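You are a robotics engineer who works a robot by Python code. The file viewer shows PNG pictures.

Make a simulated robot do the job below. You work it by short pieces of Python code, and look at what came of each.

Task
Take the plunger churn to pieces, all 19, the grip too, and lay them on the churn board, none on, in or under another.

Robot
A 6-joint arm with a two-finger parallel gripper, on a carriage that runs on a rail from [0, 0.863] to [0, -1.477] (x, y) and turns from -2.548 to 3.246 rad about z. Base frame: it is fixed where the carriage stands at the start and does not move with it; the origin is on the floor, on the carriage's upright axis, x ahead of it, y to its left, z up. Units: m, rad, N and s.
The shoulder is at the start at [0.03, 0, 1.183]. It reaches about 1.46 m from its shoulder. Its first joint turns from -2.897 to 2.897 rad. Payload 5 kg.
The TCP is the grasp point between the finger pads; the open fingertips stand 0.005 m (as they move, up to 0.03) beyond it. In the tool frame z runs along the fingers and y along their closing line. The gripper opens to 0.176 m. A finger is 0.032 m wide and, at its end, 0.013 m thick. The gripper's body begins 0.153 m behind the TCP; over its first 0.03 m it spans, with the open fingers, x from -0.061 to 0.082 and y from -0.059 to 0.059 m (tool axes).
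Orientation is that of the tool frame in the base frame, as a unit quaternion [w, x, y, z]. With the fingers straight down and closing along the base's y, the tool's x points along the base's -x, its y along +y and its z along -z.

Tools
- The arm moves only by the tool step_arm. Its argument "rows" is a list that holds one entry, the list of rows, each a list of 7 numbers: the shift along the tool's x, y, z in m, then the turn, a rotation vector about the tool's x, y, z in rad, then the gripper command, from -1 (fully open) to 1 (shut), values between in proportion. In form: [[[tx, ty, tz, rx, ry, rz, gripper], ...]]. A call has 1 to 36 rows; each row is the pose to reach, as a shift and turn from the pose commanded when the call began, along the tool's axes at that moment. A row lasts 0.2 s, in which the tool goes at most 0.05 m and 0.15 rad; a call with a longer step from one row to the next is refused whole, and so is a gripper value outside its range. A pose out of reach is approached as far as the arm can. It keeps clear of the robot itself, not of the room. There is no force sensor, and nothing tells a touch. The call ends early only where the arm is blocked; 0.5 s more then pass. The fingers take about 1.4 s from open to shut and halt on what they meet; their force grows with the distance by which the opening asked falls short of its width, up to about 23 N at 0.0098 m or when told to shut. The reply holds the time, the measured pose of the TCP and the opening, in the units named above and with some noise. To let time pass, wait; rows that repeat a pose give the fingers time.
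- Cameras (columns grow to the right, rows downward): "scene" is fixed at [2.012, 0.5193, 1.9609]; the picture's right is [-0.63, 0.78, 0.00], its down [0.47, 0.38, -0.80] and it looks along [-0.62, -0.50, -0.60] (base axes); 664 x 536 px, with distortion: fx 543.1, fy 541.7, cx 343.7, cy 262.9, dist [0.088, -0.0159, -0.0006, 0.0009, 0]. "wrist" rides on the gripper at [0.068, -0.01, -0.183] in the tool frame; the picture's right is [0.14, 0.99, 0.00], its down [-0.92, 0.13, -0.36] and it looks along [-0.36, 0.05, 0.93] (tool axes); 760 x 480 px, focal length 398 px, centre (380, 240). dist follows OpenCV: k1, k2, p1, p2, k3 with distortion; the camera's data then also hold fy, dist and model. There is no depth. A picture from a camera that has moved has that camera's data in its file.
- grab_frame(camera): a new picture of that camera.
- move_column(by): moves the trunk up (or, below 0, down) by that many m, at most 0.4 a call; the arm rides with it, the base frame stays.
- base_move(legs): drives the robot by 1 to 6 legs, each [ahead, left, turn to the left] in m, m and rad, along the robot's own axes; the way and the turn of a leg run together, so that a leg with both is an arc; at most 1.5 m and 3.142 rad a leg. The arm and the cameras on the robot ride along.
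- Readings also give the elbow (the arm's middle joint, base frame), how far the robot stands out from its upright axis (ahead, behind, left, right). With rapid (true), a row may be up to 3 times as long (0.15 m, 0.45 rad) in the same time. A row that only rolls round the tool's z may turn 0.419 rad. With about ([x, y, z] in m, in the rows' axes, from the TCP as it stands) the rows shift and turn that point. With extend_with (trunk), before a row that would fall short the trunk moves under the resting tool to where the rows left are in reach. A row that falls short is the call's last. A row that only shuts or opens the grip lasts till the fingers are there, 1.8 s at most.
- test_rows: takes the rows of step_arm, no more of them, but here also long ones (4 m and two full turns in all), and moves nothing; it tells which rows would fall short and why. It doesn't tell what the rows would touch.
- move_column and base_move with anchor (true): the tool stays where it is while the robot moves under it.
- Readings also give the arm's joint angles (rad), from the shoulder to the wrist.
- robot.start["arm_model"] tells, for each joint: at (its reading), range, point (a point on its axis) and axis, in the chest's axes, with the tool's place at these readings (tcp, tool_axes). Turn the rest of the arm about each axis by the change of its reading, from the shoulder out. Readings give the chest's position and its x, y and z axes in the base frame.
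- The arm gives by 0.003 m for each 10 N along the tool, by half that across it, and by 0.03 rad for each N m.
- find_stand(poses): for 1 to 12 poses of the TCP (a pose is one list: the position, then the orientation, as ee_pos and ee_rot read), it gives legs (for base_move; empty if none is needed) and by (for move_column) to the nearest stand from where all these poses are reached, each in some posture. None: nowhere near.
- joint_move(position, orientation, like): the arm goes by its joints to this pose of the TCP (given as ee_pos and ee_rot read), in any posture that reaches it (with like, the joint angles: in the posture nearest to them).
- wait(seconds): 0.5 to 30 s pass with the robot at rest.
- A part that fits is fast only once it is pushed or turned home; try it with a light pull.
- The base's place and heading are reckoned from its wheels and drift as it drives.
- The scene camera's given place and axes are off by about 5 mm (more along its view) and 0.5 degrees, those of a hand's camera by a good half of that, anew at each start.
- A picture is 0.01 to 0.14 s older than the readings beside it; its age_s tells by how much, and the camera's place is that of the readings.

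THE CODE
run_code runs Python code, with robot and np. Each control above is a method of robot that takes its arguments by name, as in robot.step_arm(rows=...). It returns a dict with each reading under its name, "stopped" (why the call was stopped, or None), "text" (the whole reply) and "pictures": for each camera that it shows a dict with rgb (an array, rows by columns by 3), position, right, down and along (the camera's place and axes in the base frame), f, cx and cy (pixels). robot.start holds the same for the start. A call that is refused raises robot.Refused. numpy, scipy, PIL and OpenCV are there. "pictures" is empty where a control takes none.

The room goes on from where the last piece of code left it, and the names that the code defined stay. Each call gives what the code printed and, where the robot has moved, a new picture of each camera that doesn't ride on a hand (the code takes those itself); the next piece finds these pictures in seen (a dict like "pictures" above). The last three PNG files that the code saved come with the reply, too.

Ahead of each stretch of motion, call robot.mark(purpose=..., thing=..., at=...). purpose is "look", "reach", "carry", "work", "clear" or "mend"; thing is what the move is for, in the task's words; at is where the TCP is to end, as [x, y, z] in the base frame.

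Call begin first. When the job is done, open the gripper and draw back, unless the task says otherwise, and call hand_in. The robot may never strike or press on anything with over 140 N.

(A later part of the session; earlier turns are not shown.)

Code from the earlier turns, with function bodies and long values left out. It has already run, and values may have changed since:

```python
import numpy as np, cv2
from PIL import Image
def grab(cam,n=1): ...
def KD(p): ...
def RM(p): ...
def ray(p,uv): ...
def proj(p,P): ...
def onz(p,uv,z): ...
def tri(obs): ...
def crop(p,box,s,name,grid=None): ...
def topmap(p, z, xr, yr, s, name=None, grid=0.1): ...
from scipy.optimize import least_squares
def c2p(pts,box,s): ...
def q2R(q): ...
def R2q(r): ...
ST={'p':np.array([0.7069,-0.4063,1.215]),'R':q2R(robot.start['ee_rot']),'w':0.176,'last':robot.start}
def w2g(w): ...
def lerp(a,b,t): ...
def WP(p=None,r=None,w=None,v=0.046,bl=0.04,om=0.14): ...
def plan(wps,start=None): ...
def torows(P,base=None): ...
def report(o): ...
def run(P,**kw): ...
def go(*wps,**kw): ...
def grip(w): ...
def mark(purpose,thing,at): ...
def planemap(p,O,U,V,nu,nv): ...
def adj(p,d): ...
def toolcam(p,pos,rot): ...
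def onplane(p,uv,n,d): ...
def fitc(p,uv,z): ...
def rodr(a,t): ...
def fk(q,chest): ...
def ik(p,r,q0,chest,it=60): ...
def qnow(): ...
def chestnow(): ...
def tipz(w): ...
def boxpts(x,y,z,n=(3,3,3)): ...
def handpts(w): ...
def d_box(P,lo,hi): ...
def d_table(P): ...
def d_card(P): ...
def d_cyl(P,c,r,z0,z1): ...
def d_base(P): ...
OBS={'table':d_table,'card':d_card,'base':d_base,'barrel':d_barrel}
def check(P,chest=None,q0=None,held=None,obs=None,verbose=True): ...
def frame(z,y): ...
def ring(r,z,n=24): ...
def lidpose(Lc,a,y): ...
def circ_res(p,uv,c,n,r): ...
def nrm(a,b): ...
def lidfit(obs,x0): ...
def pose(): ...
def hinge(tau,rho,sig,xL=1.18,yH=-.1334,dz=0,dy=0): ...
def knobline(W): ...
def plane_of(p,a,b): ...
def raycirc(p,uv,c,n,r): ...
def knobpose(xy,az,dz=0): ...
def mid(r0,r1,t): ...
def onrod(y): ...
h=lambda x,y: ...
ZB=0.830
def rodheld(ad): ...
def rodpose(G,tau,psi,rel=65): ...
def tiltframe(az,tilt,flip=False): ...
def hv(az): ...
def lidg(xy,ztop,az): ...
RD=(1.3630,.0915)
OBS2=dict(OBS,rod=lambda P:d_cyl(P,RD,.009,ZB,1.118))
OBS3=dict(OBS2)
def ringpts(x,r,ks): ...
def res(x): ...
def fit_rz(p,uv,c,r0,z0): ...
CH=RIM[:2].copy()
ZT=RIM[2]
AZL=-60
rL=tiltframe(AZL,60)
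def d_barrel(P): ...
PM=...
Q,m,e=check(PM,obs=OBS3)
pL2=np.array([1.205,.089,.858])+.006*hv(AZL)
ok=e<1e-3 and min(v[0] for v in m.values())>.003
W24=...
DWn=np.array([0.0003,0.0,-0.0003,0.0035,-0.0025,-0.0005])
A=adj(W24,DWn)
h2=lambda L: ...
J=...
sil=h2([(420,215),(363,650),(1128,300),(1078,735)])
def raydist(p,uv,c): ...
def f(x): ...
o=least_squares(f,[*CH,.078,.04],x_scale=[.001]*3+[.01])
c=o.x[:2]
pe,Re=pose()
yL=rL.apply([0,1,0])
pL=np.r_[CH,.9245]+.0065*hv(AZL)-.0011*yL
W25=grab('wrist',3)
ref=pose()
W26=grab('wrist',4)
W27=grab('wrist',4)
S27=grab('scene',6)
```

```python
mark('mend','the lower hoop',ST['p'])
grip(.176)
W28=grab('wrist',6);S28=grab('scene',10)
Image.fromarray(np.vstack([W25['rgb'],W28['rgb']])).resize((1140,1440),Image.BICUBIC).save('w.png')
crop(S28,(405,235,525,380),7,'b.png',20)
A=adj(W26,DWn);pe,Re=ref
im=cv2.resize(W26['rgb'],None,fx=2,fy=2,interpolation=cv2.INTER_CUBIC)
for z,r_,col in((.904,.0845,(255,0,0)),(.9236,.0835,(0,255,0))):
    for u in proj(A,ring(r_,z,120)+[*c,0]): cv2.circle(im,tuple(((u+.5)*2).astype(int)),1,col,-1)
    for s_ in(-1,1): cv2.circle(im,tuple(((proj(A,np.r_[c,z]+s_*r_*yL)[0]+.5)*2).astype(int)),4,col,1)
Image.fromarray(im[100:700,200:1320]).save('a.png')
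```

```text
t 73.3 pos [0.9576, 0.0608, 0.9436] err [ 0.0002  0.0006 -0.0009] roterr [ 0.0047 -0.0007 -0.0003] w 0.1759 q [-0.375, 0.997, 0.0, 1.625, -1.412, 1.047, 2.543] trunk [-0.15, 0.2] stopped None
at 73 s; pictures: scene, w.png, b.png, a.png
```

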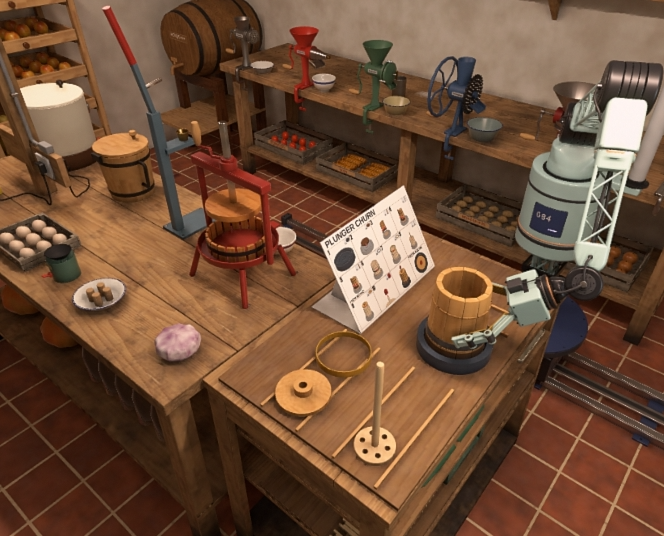

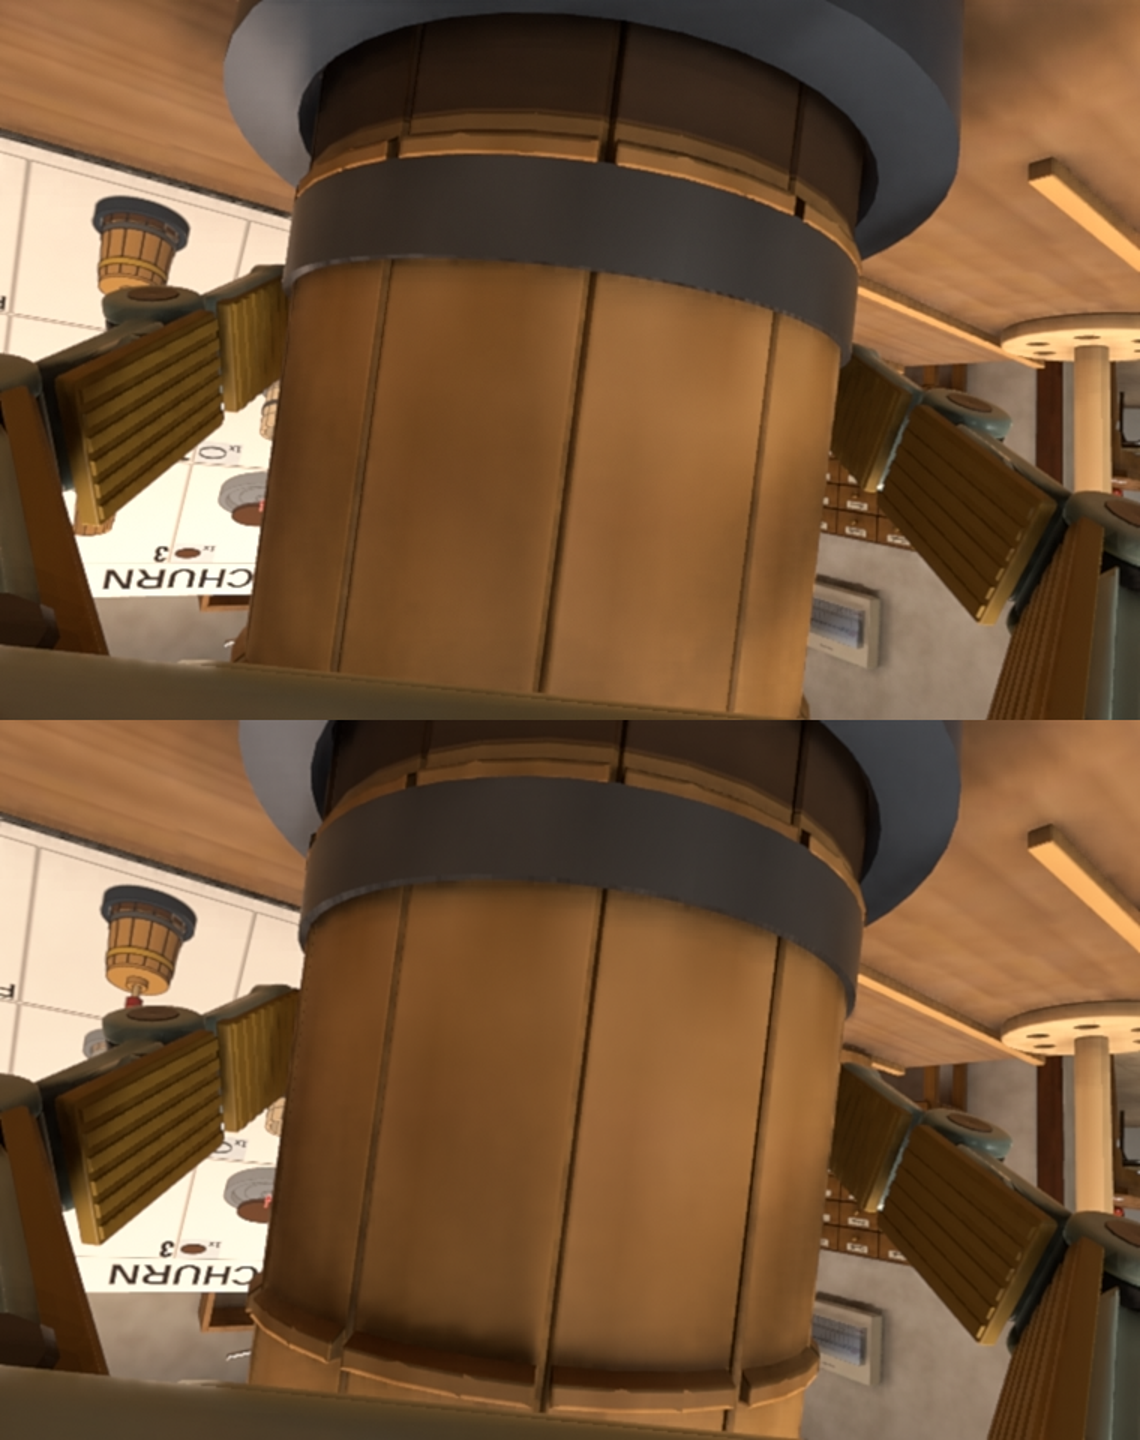

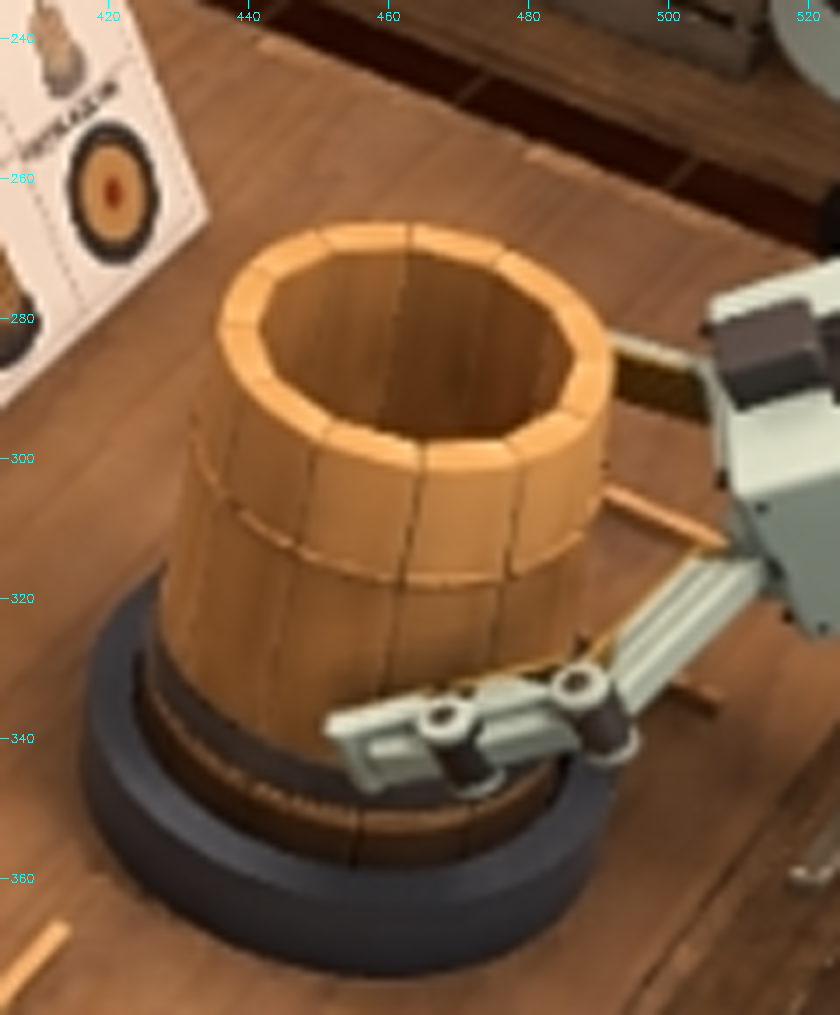

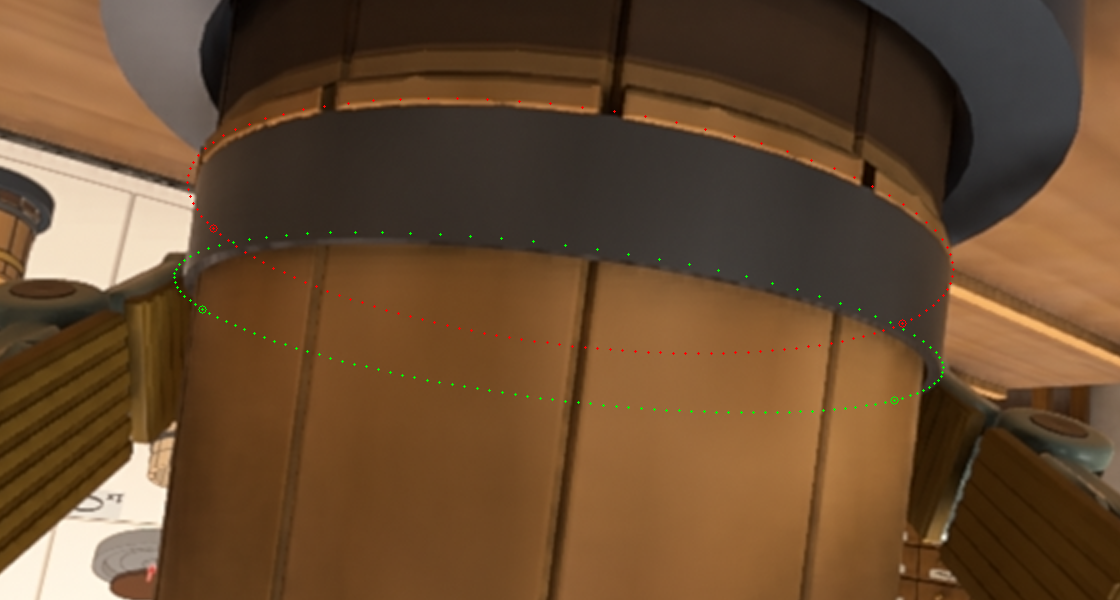

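```python
pL=np.r_[CH,.922]+.008*hv(AZL)-.0013*yL
mark('mend','the lower hoop',pL)
go(WP(pL,v=.01)); grip(0); ref=pose()
Wa=grab('wrist',3)
mark('work','the lower hoop',pL+[0,0,.02])
run([(pL+[0,0,.002],rL,0),(pL+[0,0,.005],rL,0)])
Wb=grab('wrist',3);Sb=grab('scene',4)
Image.fromarray(np.vstack([Wa['rgb'][:330,100:680],Wb['rgb'][:330,100:680]])).resize((1160,1320),Image.BICUBIC).save('w.png')
crop(Sb,(405,235,525,380),7,'b.png',20)
```

```text
t 74.6 pos [0.9601, 0.0591, 0.9217] err [ 0.0021  0.0003 -0.0003] roterr [ 0.0047 -0.0027 -0.0013] w 0.1759 q [-0.375, 1.026, 0.0, 1.618, -1.424, 1.044, 2.569] trunk [-0.15, 0.2] stopped None
t 75.6 pos [0.9598, 0.059, 0.9219] err [ 0.0018  0.0002 -0.0001] roterr [ 0.0047 -0.0027 -0.0013] w 0.1677 q [-0.375, 1.026, 0.0, 1.618, -1.424, 1.044, 2.569] trunk [-0.15, 0.2] stopped None
t 76.5 pos [0.959, 0.0581, 0.9261] err [ 0.001  -0.0007 -0.0009] roterr [ 0.0047 -0.0027 -0.0013] w 0.1677 q [-0.375, 1.021, 0.0, 1.618, -1.421, 1.045, 2.562] trunk [-0.15, 0.2] stopped None
at 76 s; pictures: scene, w.png, b.png
```

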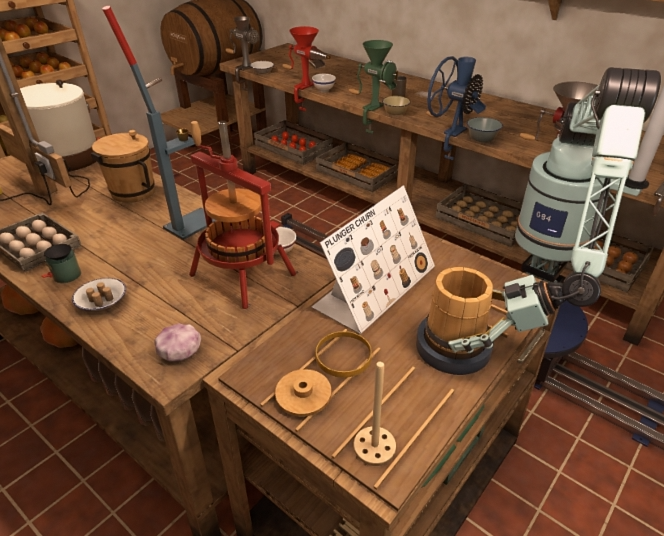

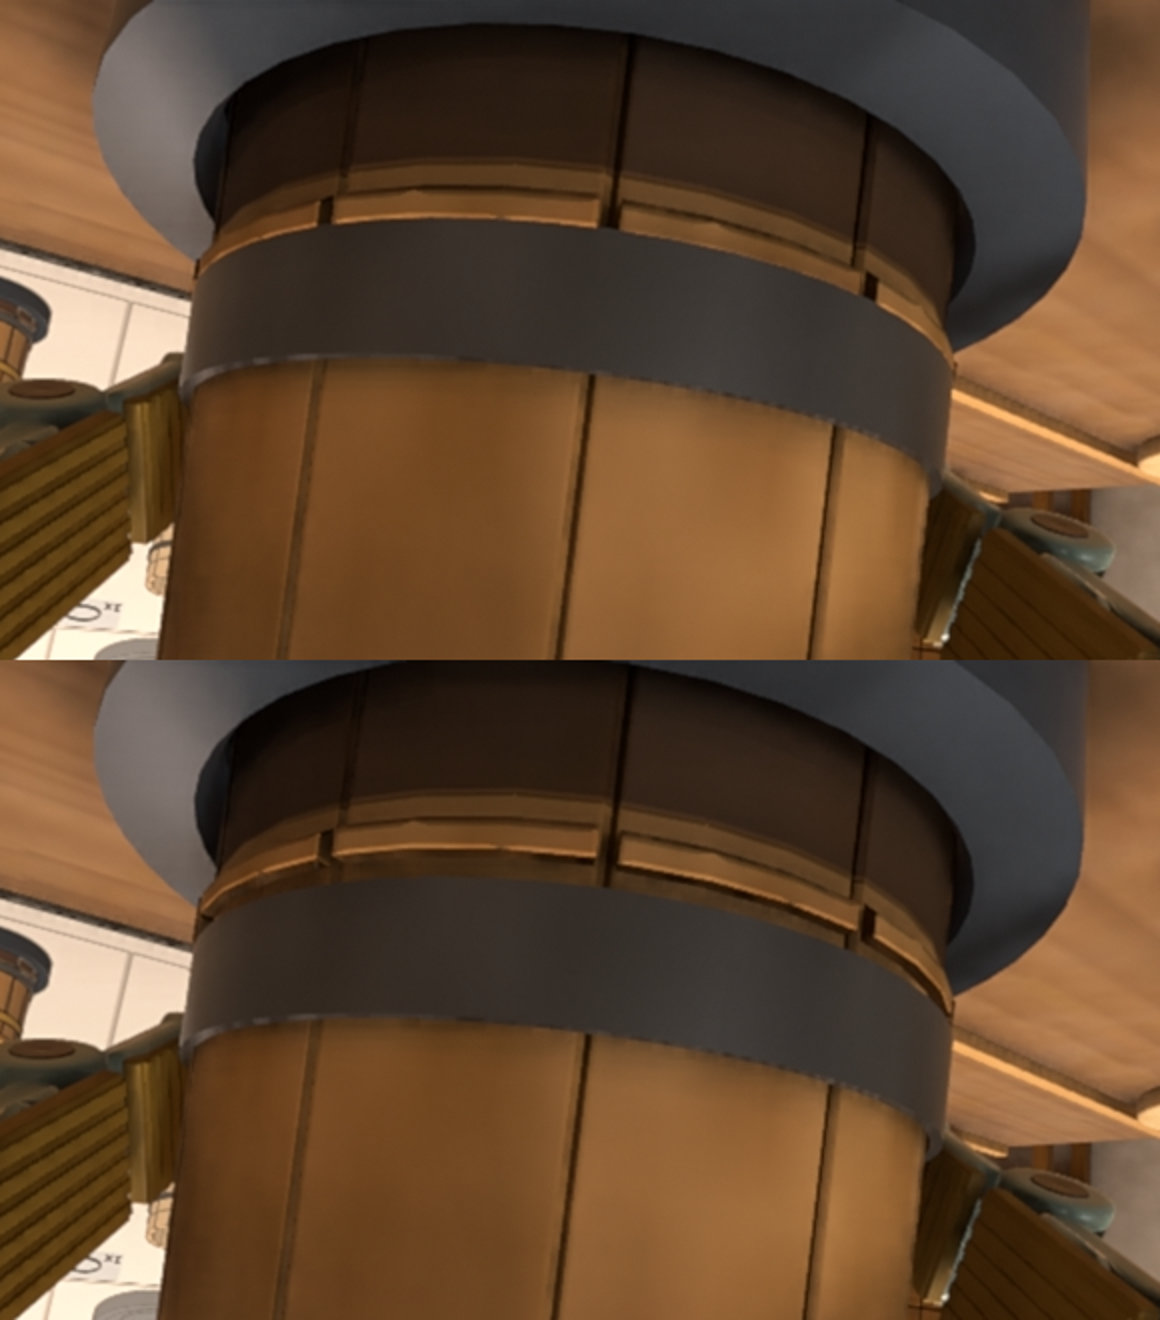

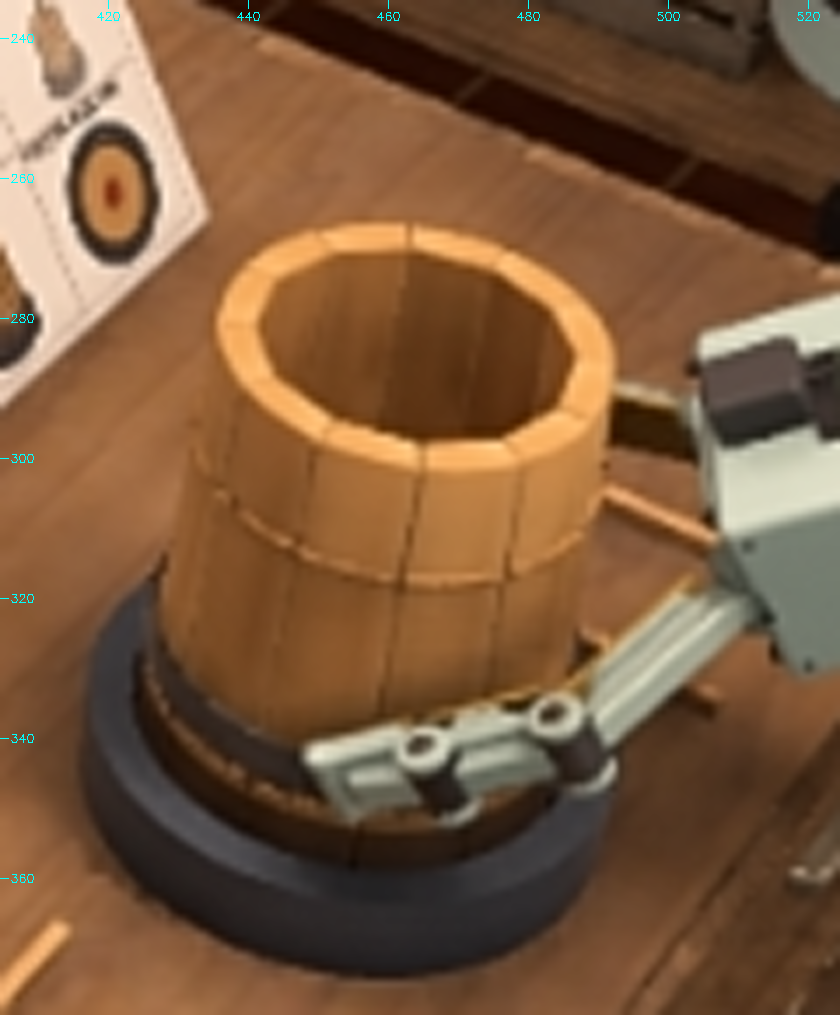

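```python
mark('work','the lower hoop',pL+[0,0,.083])
go(WP(pL+[.0005,0,.083],v=.016))
Wc=grab('wrist',6);Sc=grab('scene',6)
crop(Wc,(100,0,680,400),2.5,'w.png',40)
crop(Sc,(405,235,525,380),7,'b.png',20)
```

```text
t 78.2 pos [0.9594, 0.0596, 1.0038] err [ 0.0009  0.0008 -0.0012] roterr [-0.0024  0.0014  0.0006] w 0.1677 q [-0.375, 0.927, 0.0, 1.628, -1.374, 1.063, 2.461] trunk [-0.15, 0.2] stopped None
at 78 s; pictures: scene, w.png, b.png
```

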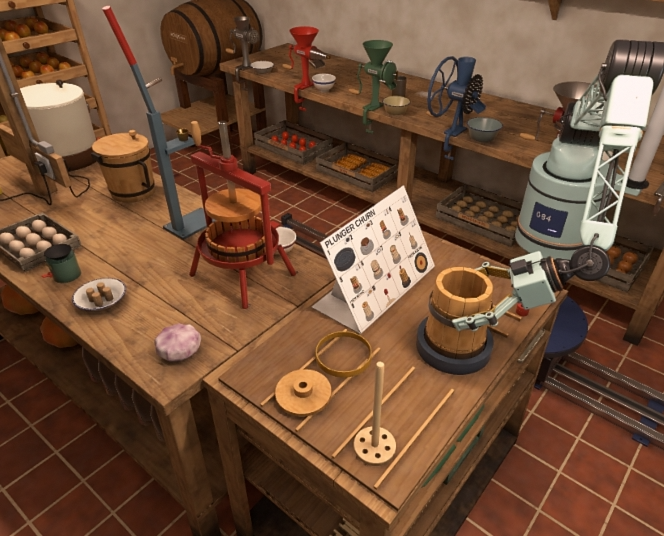

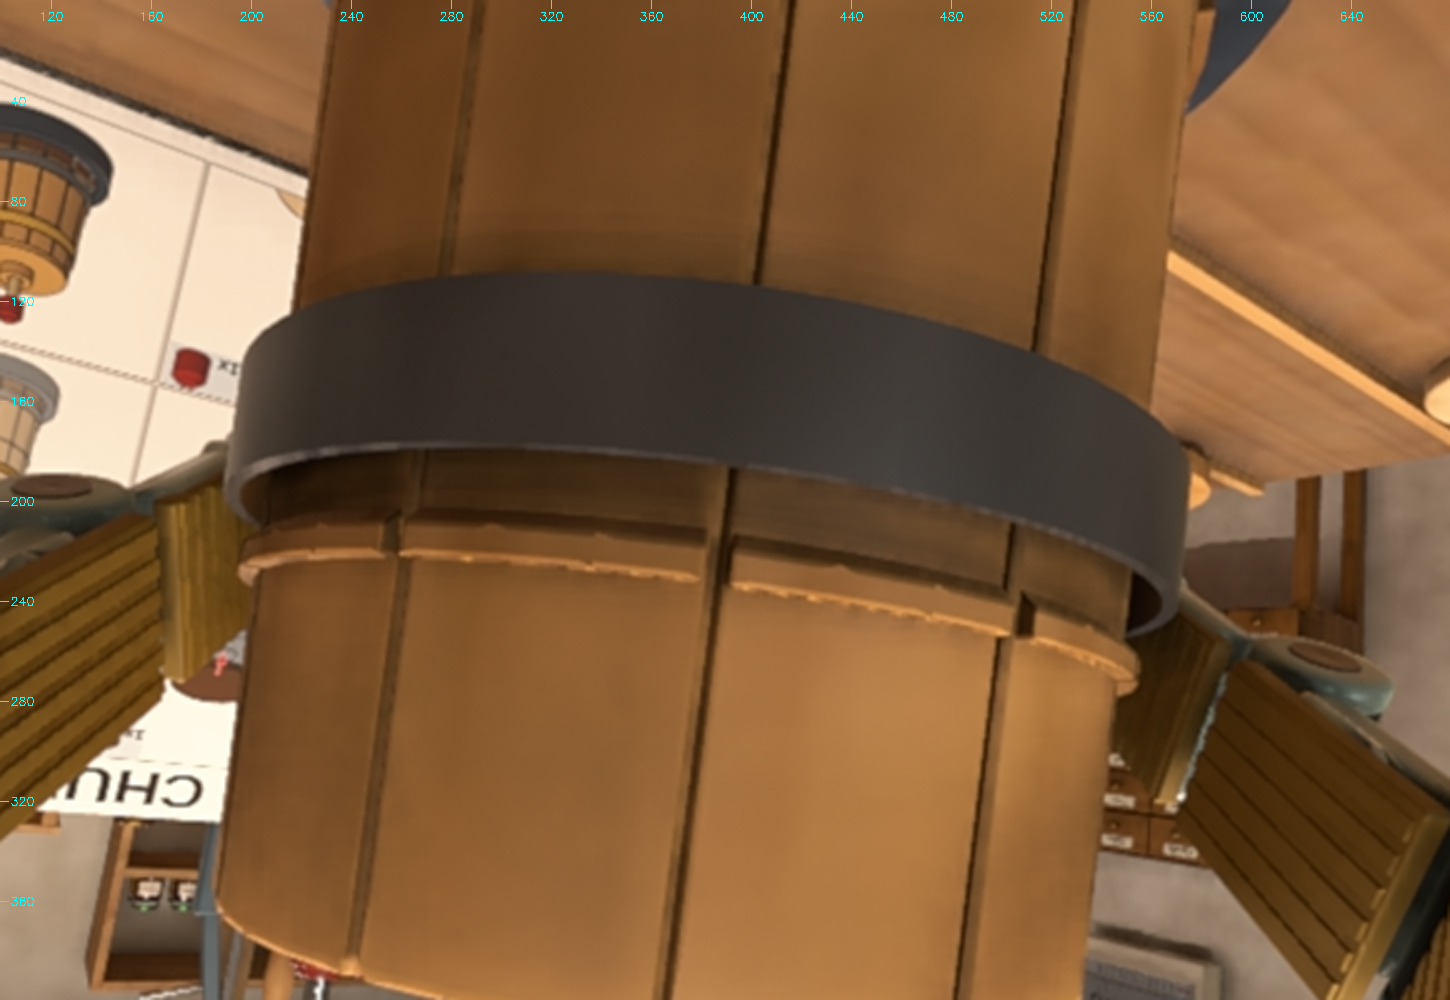

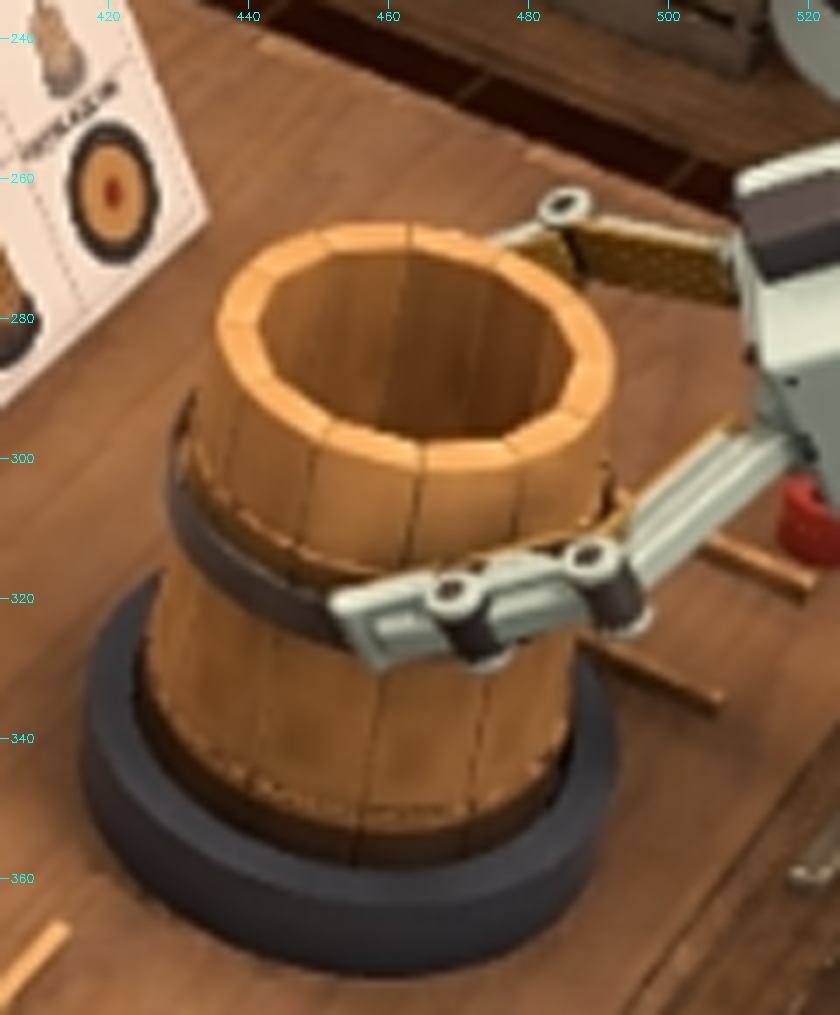

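```python
pb=pL+[.0005,0,0]-.0007*yL
mark('work','the lower hoop',pb+[0,0,.135])
go(WP(pb+[0,0,.087],v=.006,bl=0),WP(pb+[0,0,.12],v=.008,bl=0),WP(pb+[0,0,.135],v=.015))
Wd=grab('wrist',4);Sd=grab('scene',4)
crop(Wd,(100,0,680,400),2.5,'w.png',40)
crop(Sd,(405,235,525,380),7,'b.png',20)
```

```text
t 80.0 pos [0.958, 0.0587, 1.0555] err [ 0.0001  0.0002 -0.0015] roterr [-0.0039  0.0023 -0.0002] w 0.1677 q [-0.375, 0.866, 0.0, 1.628, -1.34, 1.079, 2.393] trunk [-0.15, 0.2] stopped None
at 80 s; pictures: scene, w.png, b.png
```

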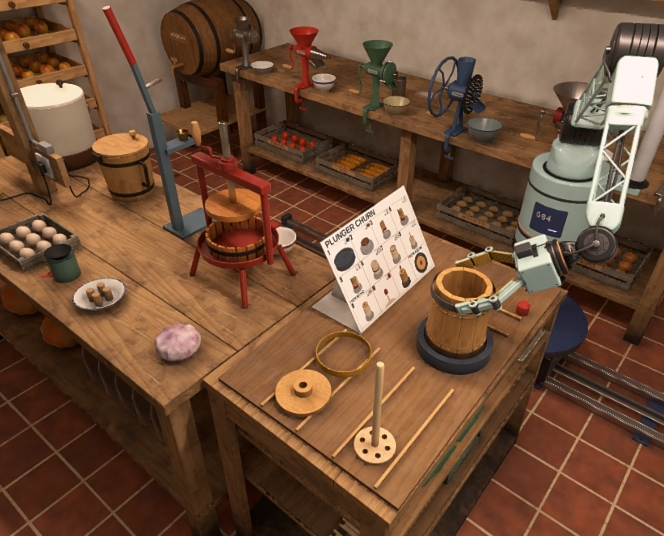

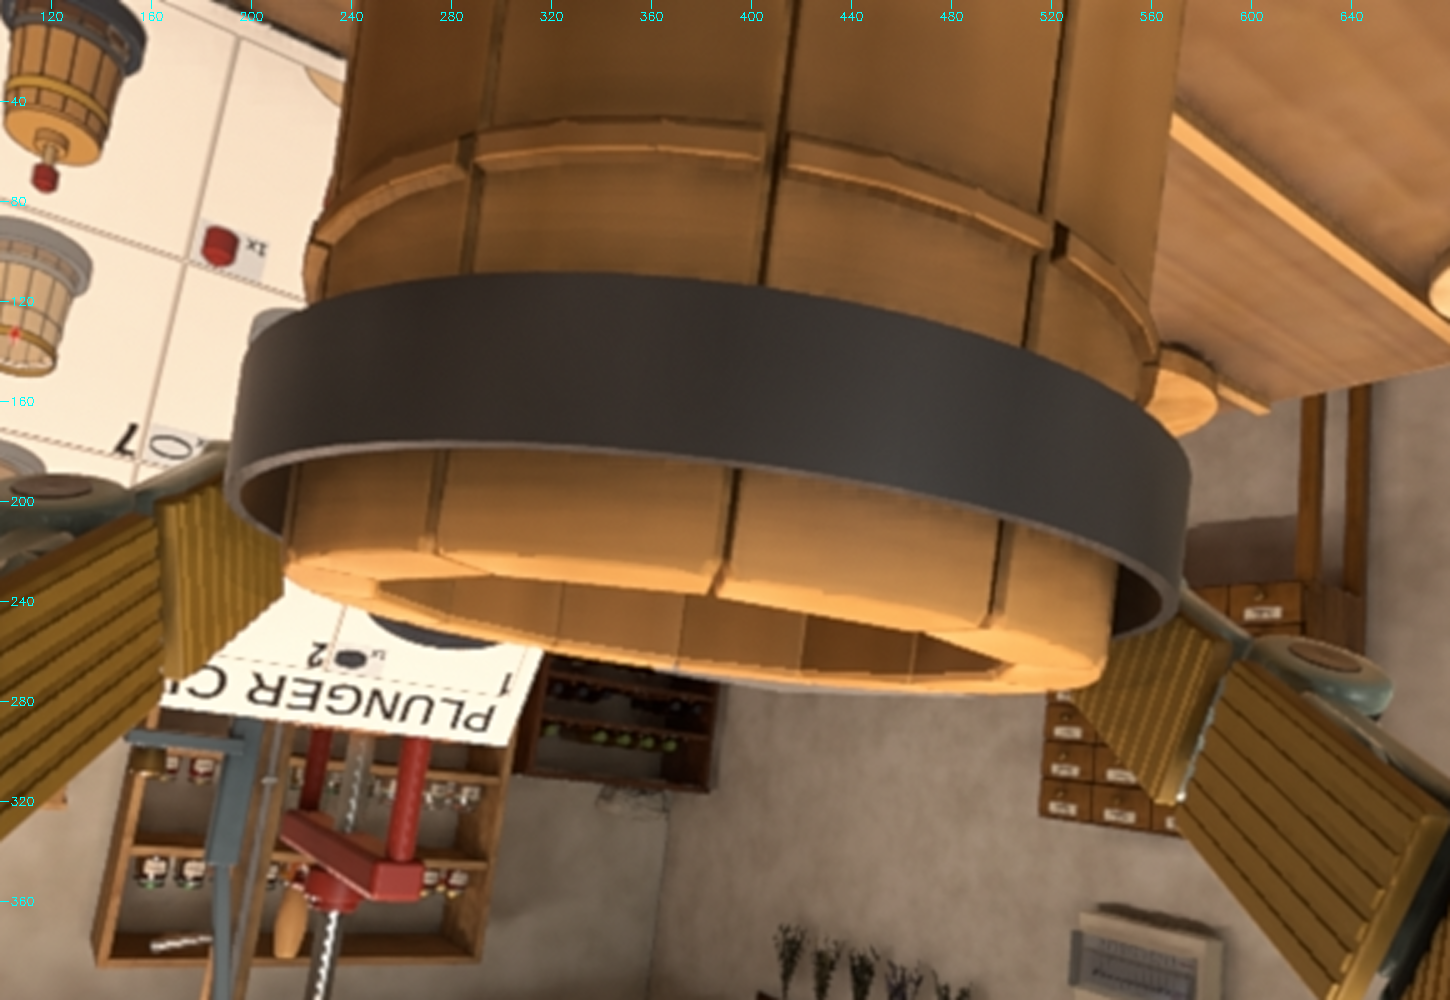

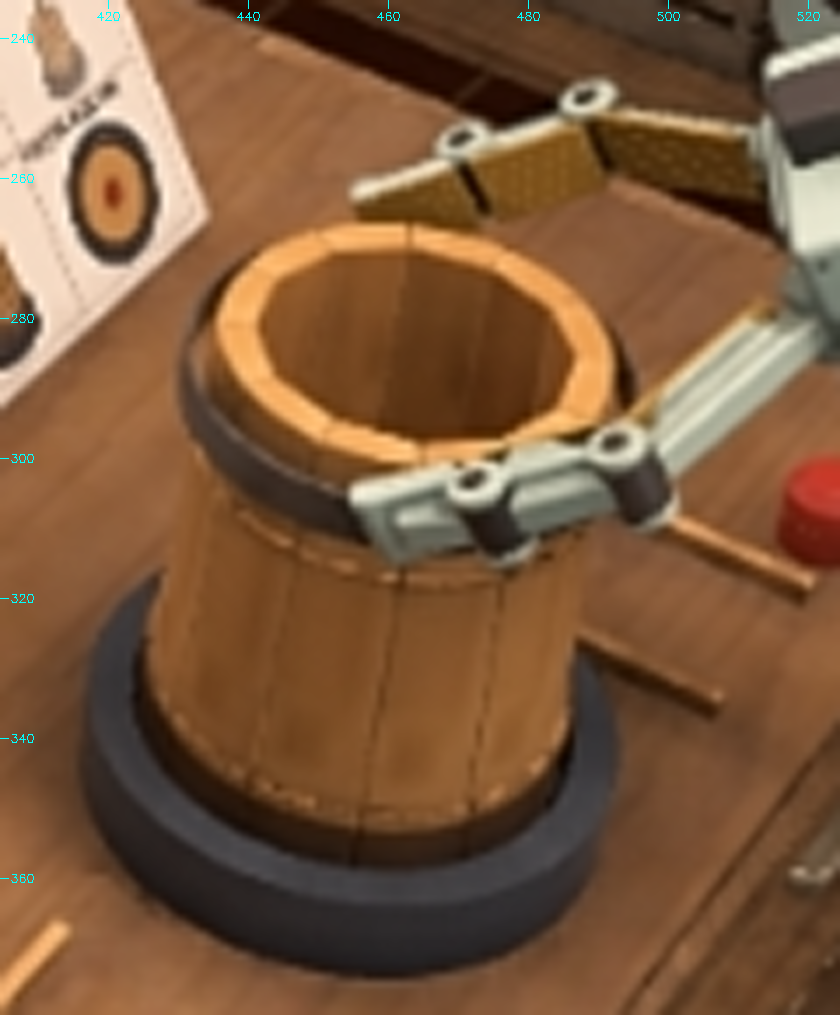

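```python
pL2=np.array([1.203,.0885,.8545])+.008*hv(AZL)
HL=rL.inv().apply(np.vstack([ring(.0845,.904),ring(.084,.924)])+[CH[0],CH[1],0]-pL)
OBS3['hoopU']=lambda P:d_cyl(P,(1.189,-.149),.079,ZB,.857); OBS3['head']=lambda P:d_cyl(P,RD,.049,ZB,.842)
PN=plan([WP(pb+[0,0,.205],v=.025,bl=.022),WP(pL2+[0,0,.27],bl=.05),WP(pL2+[0,0,.045],bl=.02),WP(pL2,v=.014)],(ST['p'],ST['R'],.168))
Q,m,e=check(PN,held=HL,obs=OBS3)
PN=[(p,r,0) for p,r,w in PN]
mark('carry','the lower hoop',pL2)
run(PN)
We=grab('wrist',3);Se=grab('scene',6)
crop(We,(0,0,760,480),2,'w.png',40)
crop(Se,(250,200,550,490),4,'b.png',20)
```

```text
rows 17 ikerr 0.0000 min elbow 0.61 limit margin [2.49 0.6  0.57 1.52 0.78 0.61] max dq [0.01 0.1  0.2  0.04 0.04 0.11] min|q5| 1.08 qend [-0.31  1.46  0.61 -1.18  1.16  1.93]
  close: {'fing-table': (0.007, 16), 'fing-base': (0.016, 16), 'fing-barrel': (0.009, 0), 'fing-head': (0.029, 16), 'body-table': (0.031, 16), 'held-table': (0.007, 16), 'held-barrel': (0.01, 0), 'held-head': (0.025, 16)}
t 83.7 pos [1.2075, 0.082, 0.8598] err [0.0005 0.0004 0.0053] roterr [-0.0008 -0.0038 -0.0066] w 0.1677 q [-0.311, 1.466, 0.0, 0.595, -1.176, 1.166, 1.927] trunk [-0.15, 0.2] stopped None
at 84 s; pictures: scene, w.png, b.png
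```

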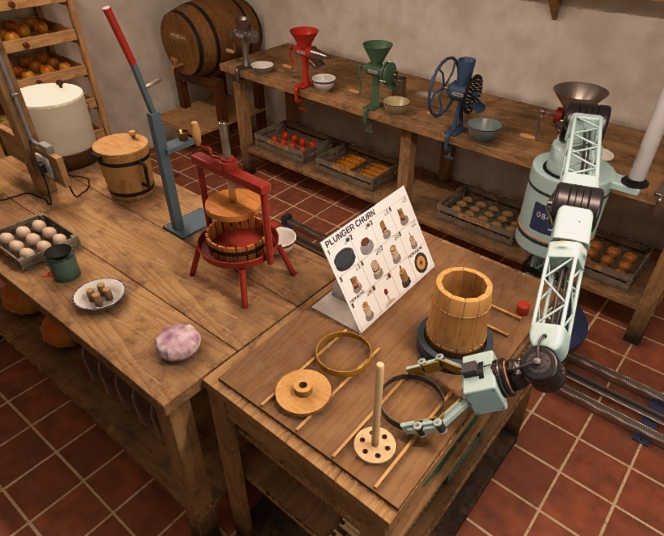

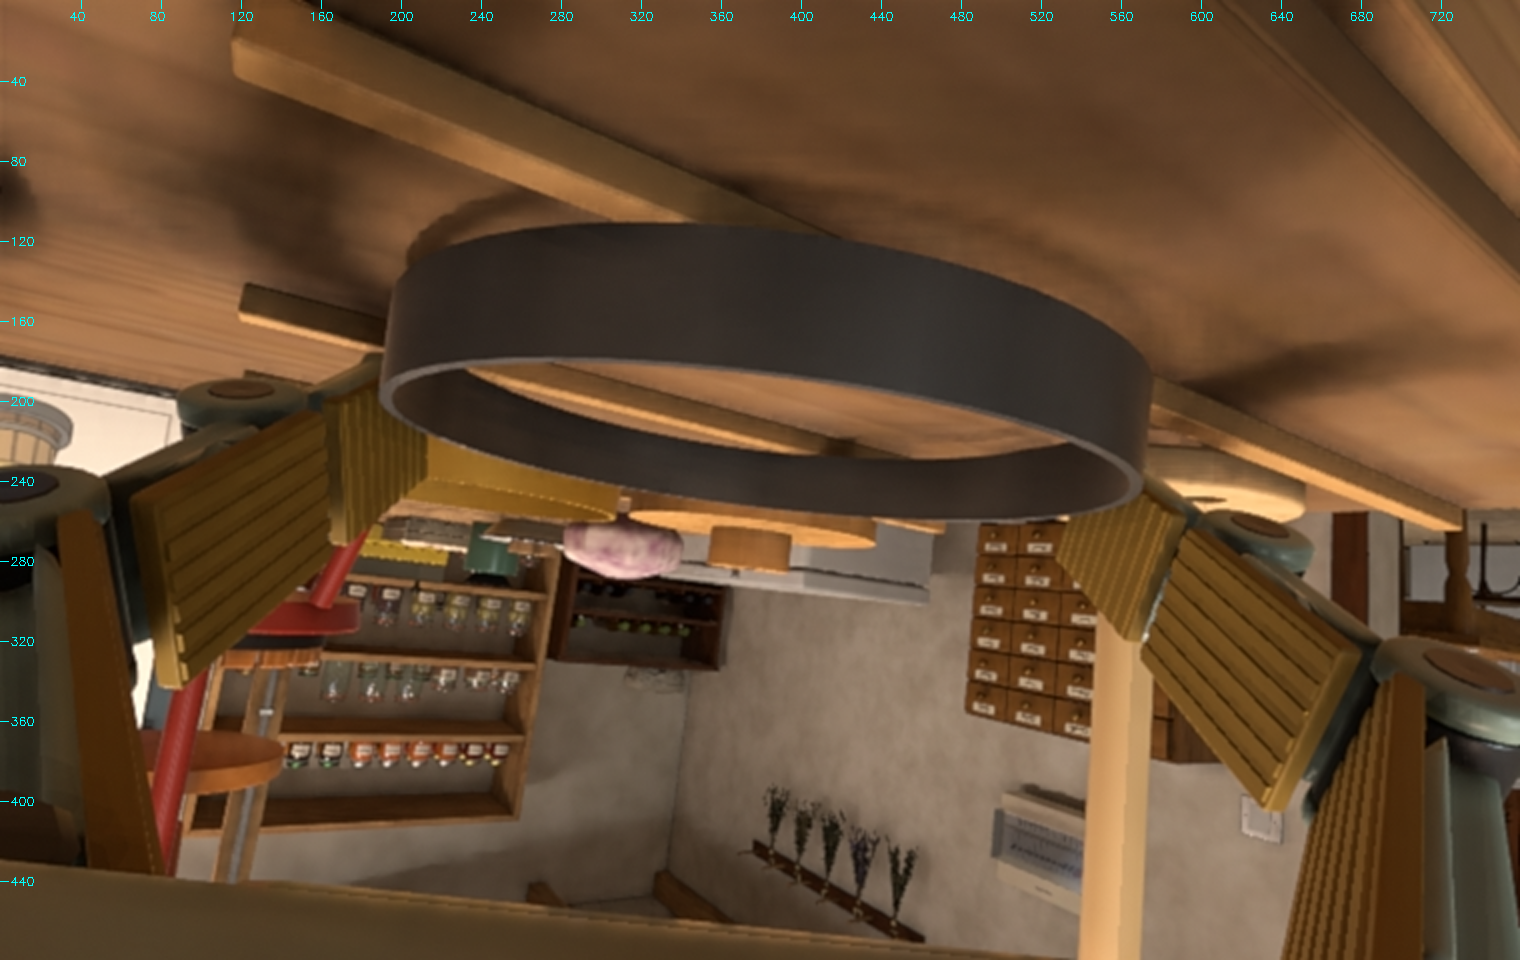

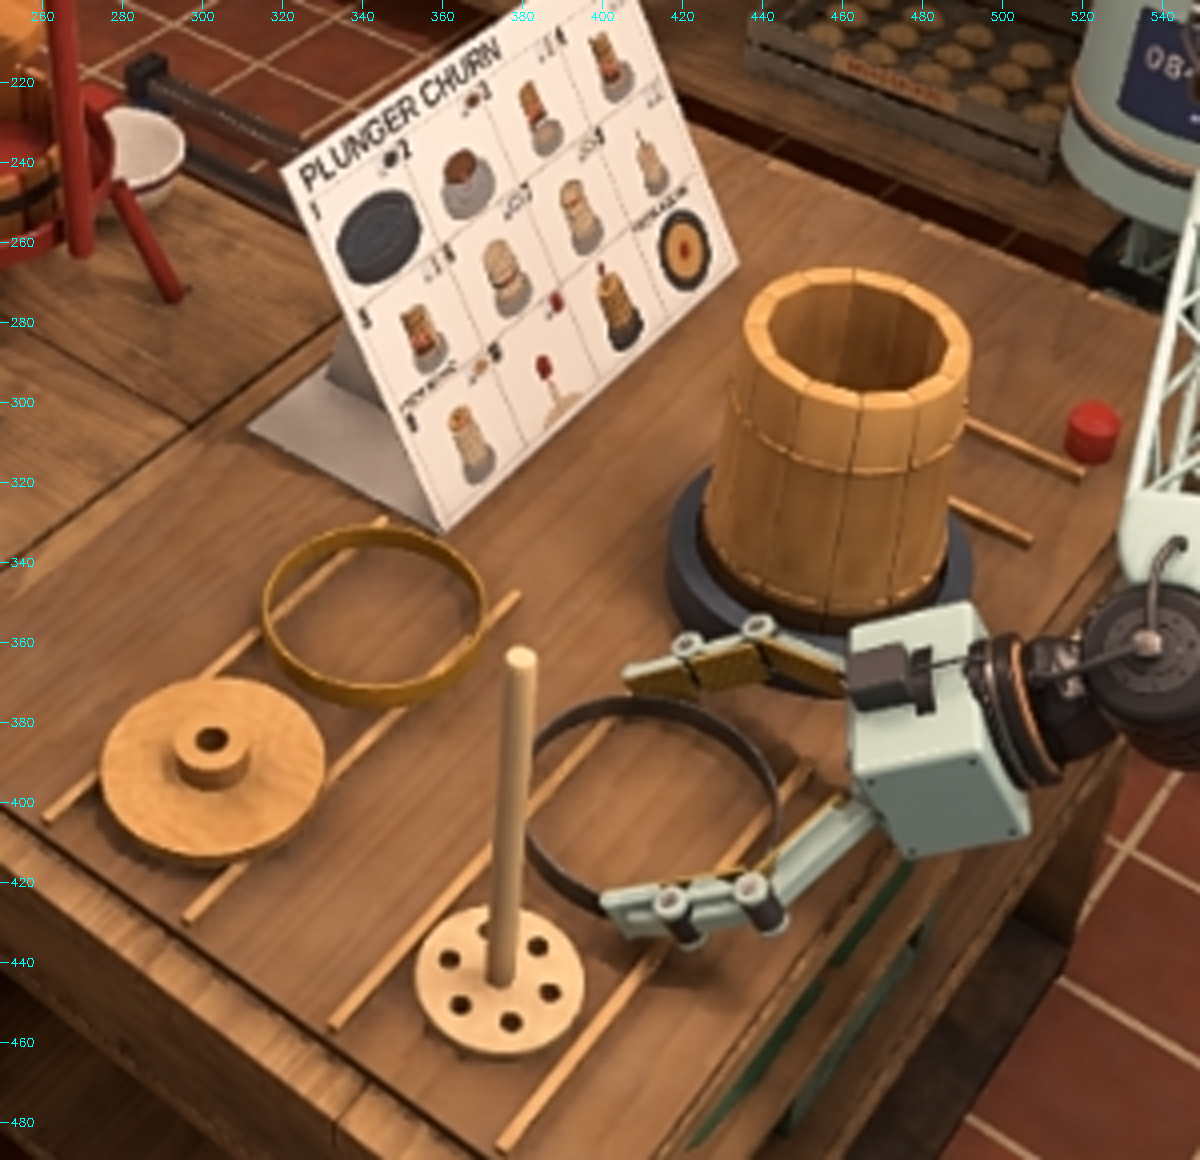

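```python
ZB=0.833; Z=np.array([0,0,1.]); LEAN=np.radians(2.7); DEP=.026; ZP=.029-DEP/2; SL=dict(L=.222)
def nvec(th): return np.array([np.cos(np.radians(th)),np.sin(np.radians(th)),0])
def stave_grasp(th,flip,off=(0,0,0)):
    n=nvec(th+.26);a=np.cos(LEAN)*Z-np.sin(LEAN)*n;top=np.r_[CH,ZT]+.0652*n+off
    return top+a*(.029-DEP),frame(-a,n*flip)
def lay(slot,tau,sig,flip,dz=0,du=0):
    top,u,m=np.r_[slot[0],ZB],np.r_[slot[1],0.],np.r_[slot[2],0.]
    b=np.radians(15);v=np.cos(b)*Z+np.sin(b)*m;nf=-np.cos(b)*m+np.sin(b)*Z;t,s=np.radians([tau,sig]);Lp=SL['L']-DEP/2
    K=top-u*SL['L']+v*(Lp*np.cos(t)+.020*np.sin(t))+u*(Lp*np.sin(t)-.020*np.cos(t)+du)+Z*dz
    r=frame(-(np.cos(s)*v+np.sin(s)*u),nf*flip); return K-r.apply([0,0,ZP]),r
def d_seg(P,a,b,r):
    a=np.array(a);b=np.array(b);t=np.clip((P-a)@(b-a)/((b-a)@(b-a)),0,1);return np.linalg.norm(P-a-t[:,None]*(b-a),axis=1)-r
def d_obox(P,c,M,h): return d_box((P-c)@M,-np.array(h),h)
def d_standing(th):
    n=nvec(th);a=np.cos(LEAN)*Z-np.sin(LEAN)*n;e=np.cross(Z,n);c=np.r_[CH,ZT]+.0652*n-a*.11
    return lambda P:d_obox(P,c,np.c_[np.cross(e,a),e,a],[.008,.018,.11])
def d_lying(slot):
    top,u,m=np.r_[slot[0],ZB],np.r_[slot[1],0.],np.r_[slot[2],0.];b=np.radians(15);v=np.cos(b)*Z+np.sin(b)*m
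    return lambda P:d_obox(P,top-u*SL['L']/2+v*.019,np.c_[u,v,np.cross(u,v)],[SL['L']/2,.02,.008])
FIX={'table':d_table,'card':d_card,'base':lambda P:d_cyl(P,CH,.106,ZB,.875),'rod':OBS2['rod'],'hoopU':OBS3['hoopU'],'hoopL':lambda P:d_cyl(P,(1.203,.0885),.085,ZB,.862),
 'knob':lambda P:d_cyl(P,(.685,.155),.02,ZB,.873),'sl':lambda P:np.minimum(d_box(P,[.725,.067,0],[.733,.168,.845]),d_box(P,[.817,.067,0],[.825,.168,.845]))}
def stavepts():
    return np.array([[x,y,.029-DEP+l] for l in np.linspace(.03,SL['L'],9) for x in(-.021,0,.021) for y in(-.008,.008)])
for tr in(0,-.15):
  for nm,slot in[('R1c1',((.532,-.035),(0,-1),(1,0))),('R1c1+',((.532,.19),(0,1),(1,0))),('R2c1',((.532,-.10),(0,1),(1,0))),('R2c3-',((.635,-.10),(0,1),(-1,0))),('c4-',((.685,.055),(0,1),(-1,0))),('c4+',((.67,.055),(0,1),(1,0))),('c7-',((.82,.055),(0,1),(-1,0))),('B',((.86,-.13),(-1,0),(0,-1))),('B+',((1.08,-.13),(1,0),(0,-1)))]:
    ch=np.array([0,0,1.1826+tr]);q=np.array([0,.5,1.6,0,1.,0]);out=[]
    for tau,sig in[(0,0),(15,15),(32,32),(45,28),(60,20),(75,10),(89.3,0)]:
        q,e=ik(*lay(slot,tau,sig,1),q,ch,200);out.append(q.copy())
    out=np.array(out);print(tr,nm,'q4',out[:,3].round(1),'q5',out[:,4].round(2),'elbow',out[:,2].max().round(2))
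```

```text
0 R1c1 q4 [ 0.1  0.4  0.7  0.6  0.5  0.3 -0. ] q5 [0.89 0.85 0.91 0.86 0.75 0.6  0.46] elbow 2.22
0 R1c1+ q4 [-0.  -0.3 -0.5 -0.4 -0.3 -0.1  0.2] q5 [0.86 0.89 1.02 0.96 0.84 0.67 0.5 ] elbow 2.17
0 R2c1 q4 [-0.2 -0.4 -0.8 -0.7 -0.6 -0.4 -0.1] q5 [0.94 0.83 0.85 0.8  0.7  0.58 0.48] elbow 2.2
0 R2c3- q4 [ 0.5 -1.1 -1.7 -1.7 -1.9 -2.4 -3.4] q5 [0.34 0.16 0.54 0.48 0.35 0.21 0.2 ] elbow 2.45
0 c4- q4 [ 0.4 -1.1 -1.3 -1.3 -1.3 -1.7 -3. ] q5 [0.25 0.28 0.63 0.56 0.41 0.22 0.13] elbow 2.34
0 c4+ q4 [-0.1 -0.3 -0.6 -0.5 -0.4 -0.2  0. ] q5 [1.06 1.02 1.07 1.03 0.94 0.81 0.69] elbow 1.9
0 c7- q4 [ 0.2 -0.7 -1.1 -1.1 -1.  -0.9 -0.2] q5 [0.38 0.38 0.68 0.62 0.47 0.27 0.1 ] elbow 2.05
0 B q4 [0.3 0.4 1.1 1.  0.8 0.5 0.4] q5 [1.66 0.9  0.44 0.44 0.5  0.61 0.77] elbow 1.74
0 B+ q4 [ 0.3  0.2 15.7 31.3 44.2 44.2 44.3] q5 [ 0.98  1.43  2.36 -2.74  2.27  1.59  1.16] elbow 1.97
-0.15 R1c1 q4 [ 0.1  0.3  0.6  0.5  0.4  0.2 -0. ] q5 [1.17 1.12 1.15 1.11 1.01 0.88 0.74] elbow 2.18
-0.15 R1c1+ q4 [-0.  -0.2 -0.4 -0.4 -0.3 -0.1  0.1] q5 [1.15 1.17 1.26 1.21 1.1  0.94 0.77] elbow 2.12
-0.15 R2c1 q4 [-0.1 -0.4 -0.7 -0.6 -0.4 -0.3 -0.1] q5 [1.21 1.09 1.06 1.03 0.95 0.85 0.75] elbow 2.16
-0.15 R2c3- q4 [ 0.3 -0.3 -1.1 -1.1 -0.9 -0.6  0.4] q5 [0.64 0.44 0.6  0.55 0.41 0.23 0.14] elbow 2.35
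-0.15 c4- q4 [ 0.2 -0.5 -0.9 -0.9 -0.8 -0.6 -0.1] q5 [0.58 0.54 0.78 0.72 0.57 0.36 0.18] elbow 2.26
-0.15 c4+ q4 [-0.1 -0.3 -0.5 -0.5 -0.3 -0.2  0. ] q5 [1.31 1.26 1.28 1.24 1.16 1.04 0.92] elbow 1.86
-0.15 c7- q4 [ 0.1 -0.4 -0.9 -0.8 -0.7 -0.5 -0. ] q5 [0.66 0.63 0.83 0.78 0.65 0.48 0.34] elbow 1.96
-0.15 B q4 [2.1 0.4 0.7 0.7 0.6 0.4 0.3] q5 [2.92 1.12 0.59 0.6  0.68 0.81 0.95] elbow 1.66
-0.15 B+ q4 [ 0.3  0.2 15.7 31.4 44.7 45.2 44.2] q5 [ 1.21  1.67  1.04 -2.01  2.99  2.97  1.33] elbow 2.38
at 84 s; pictures: none, as the robot has not moved
```

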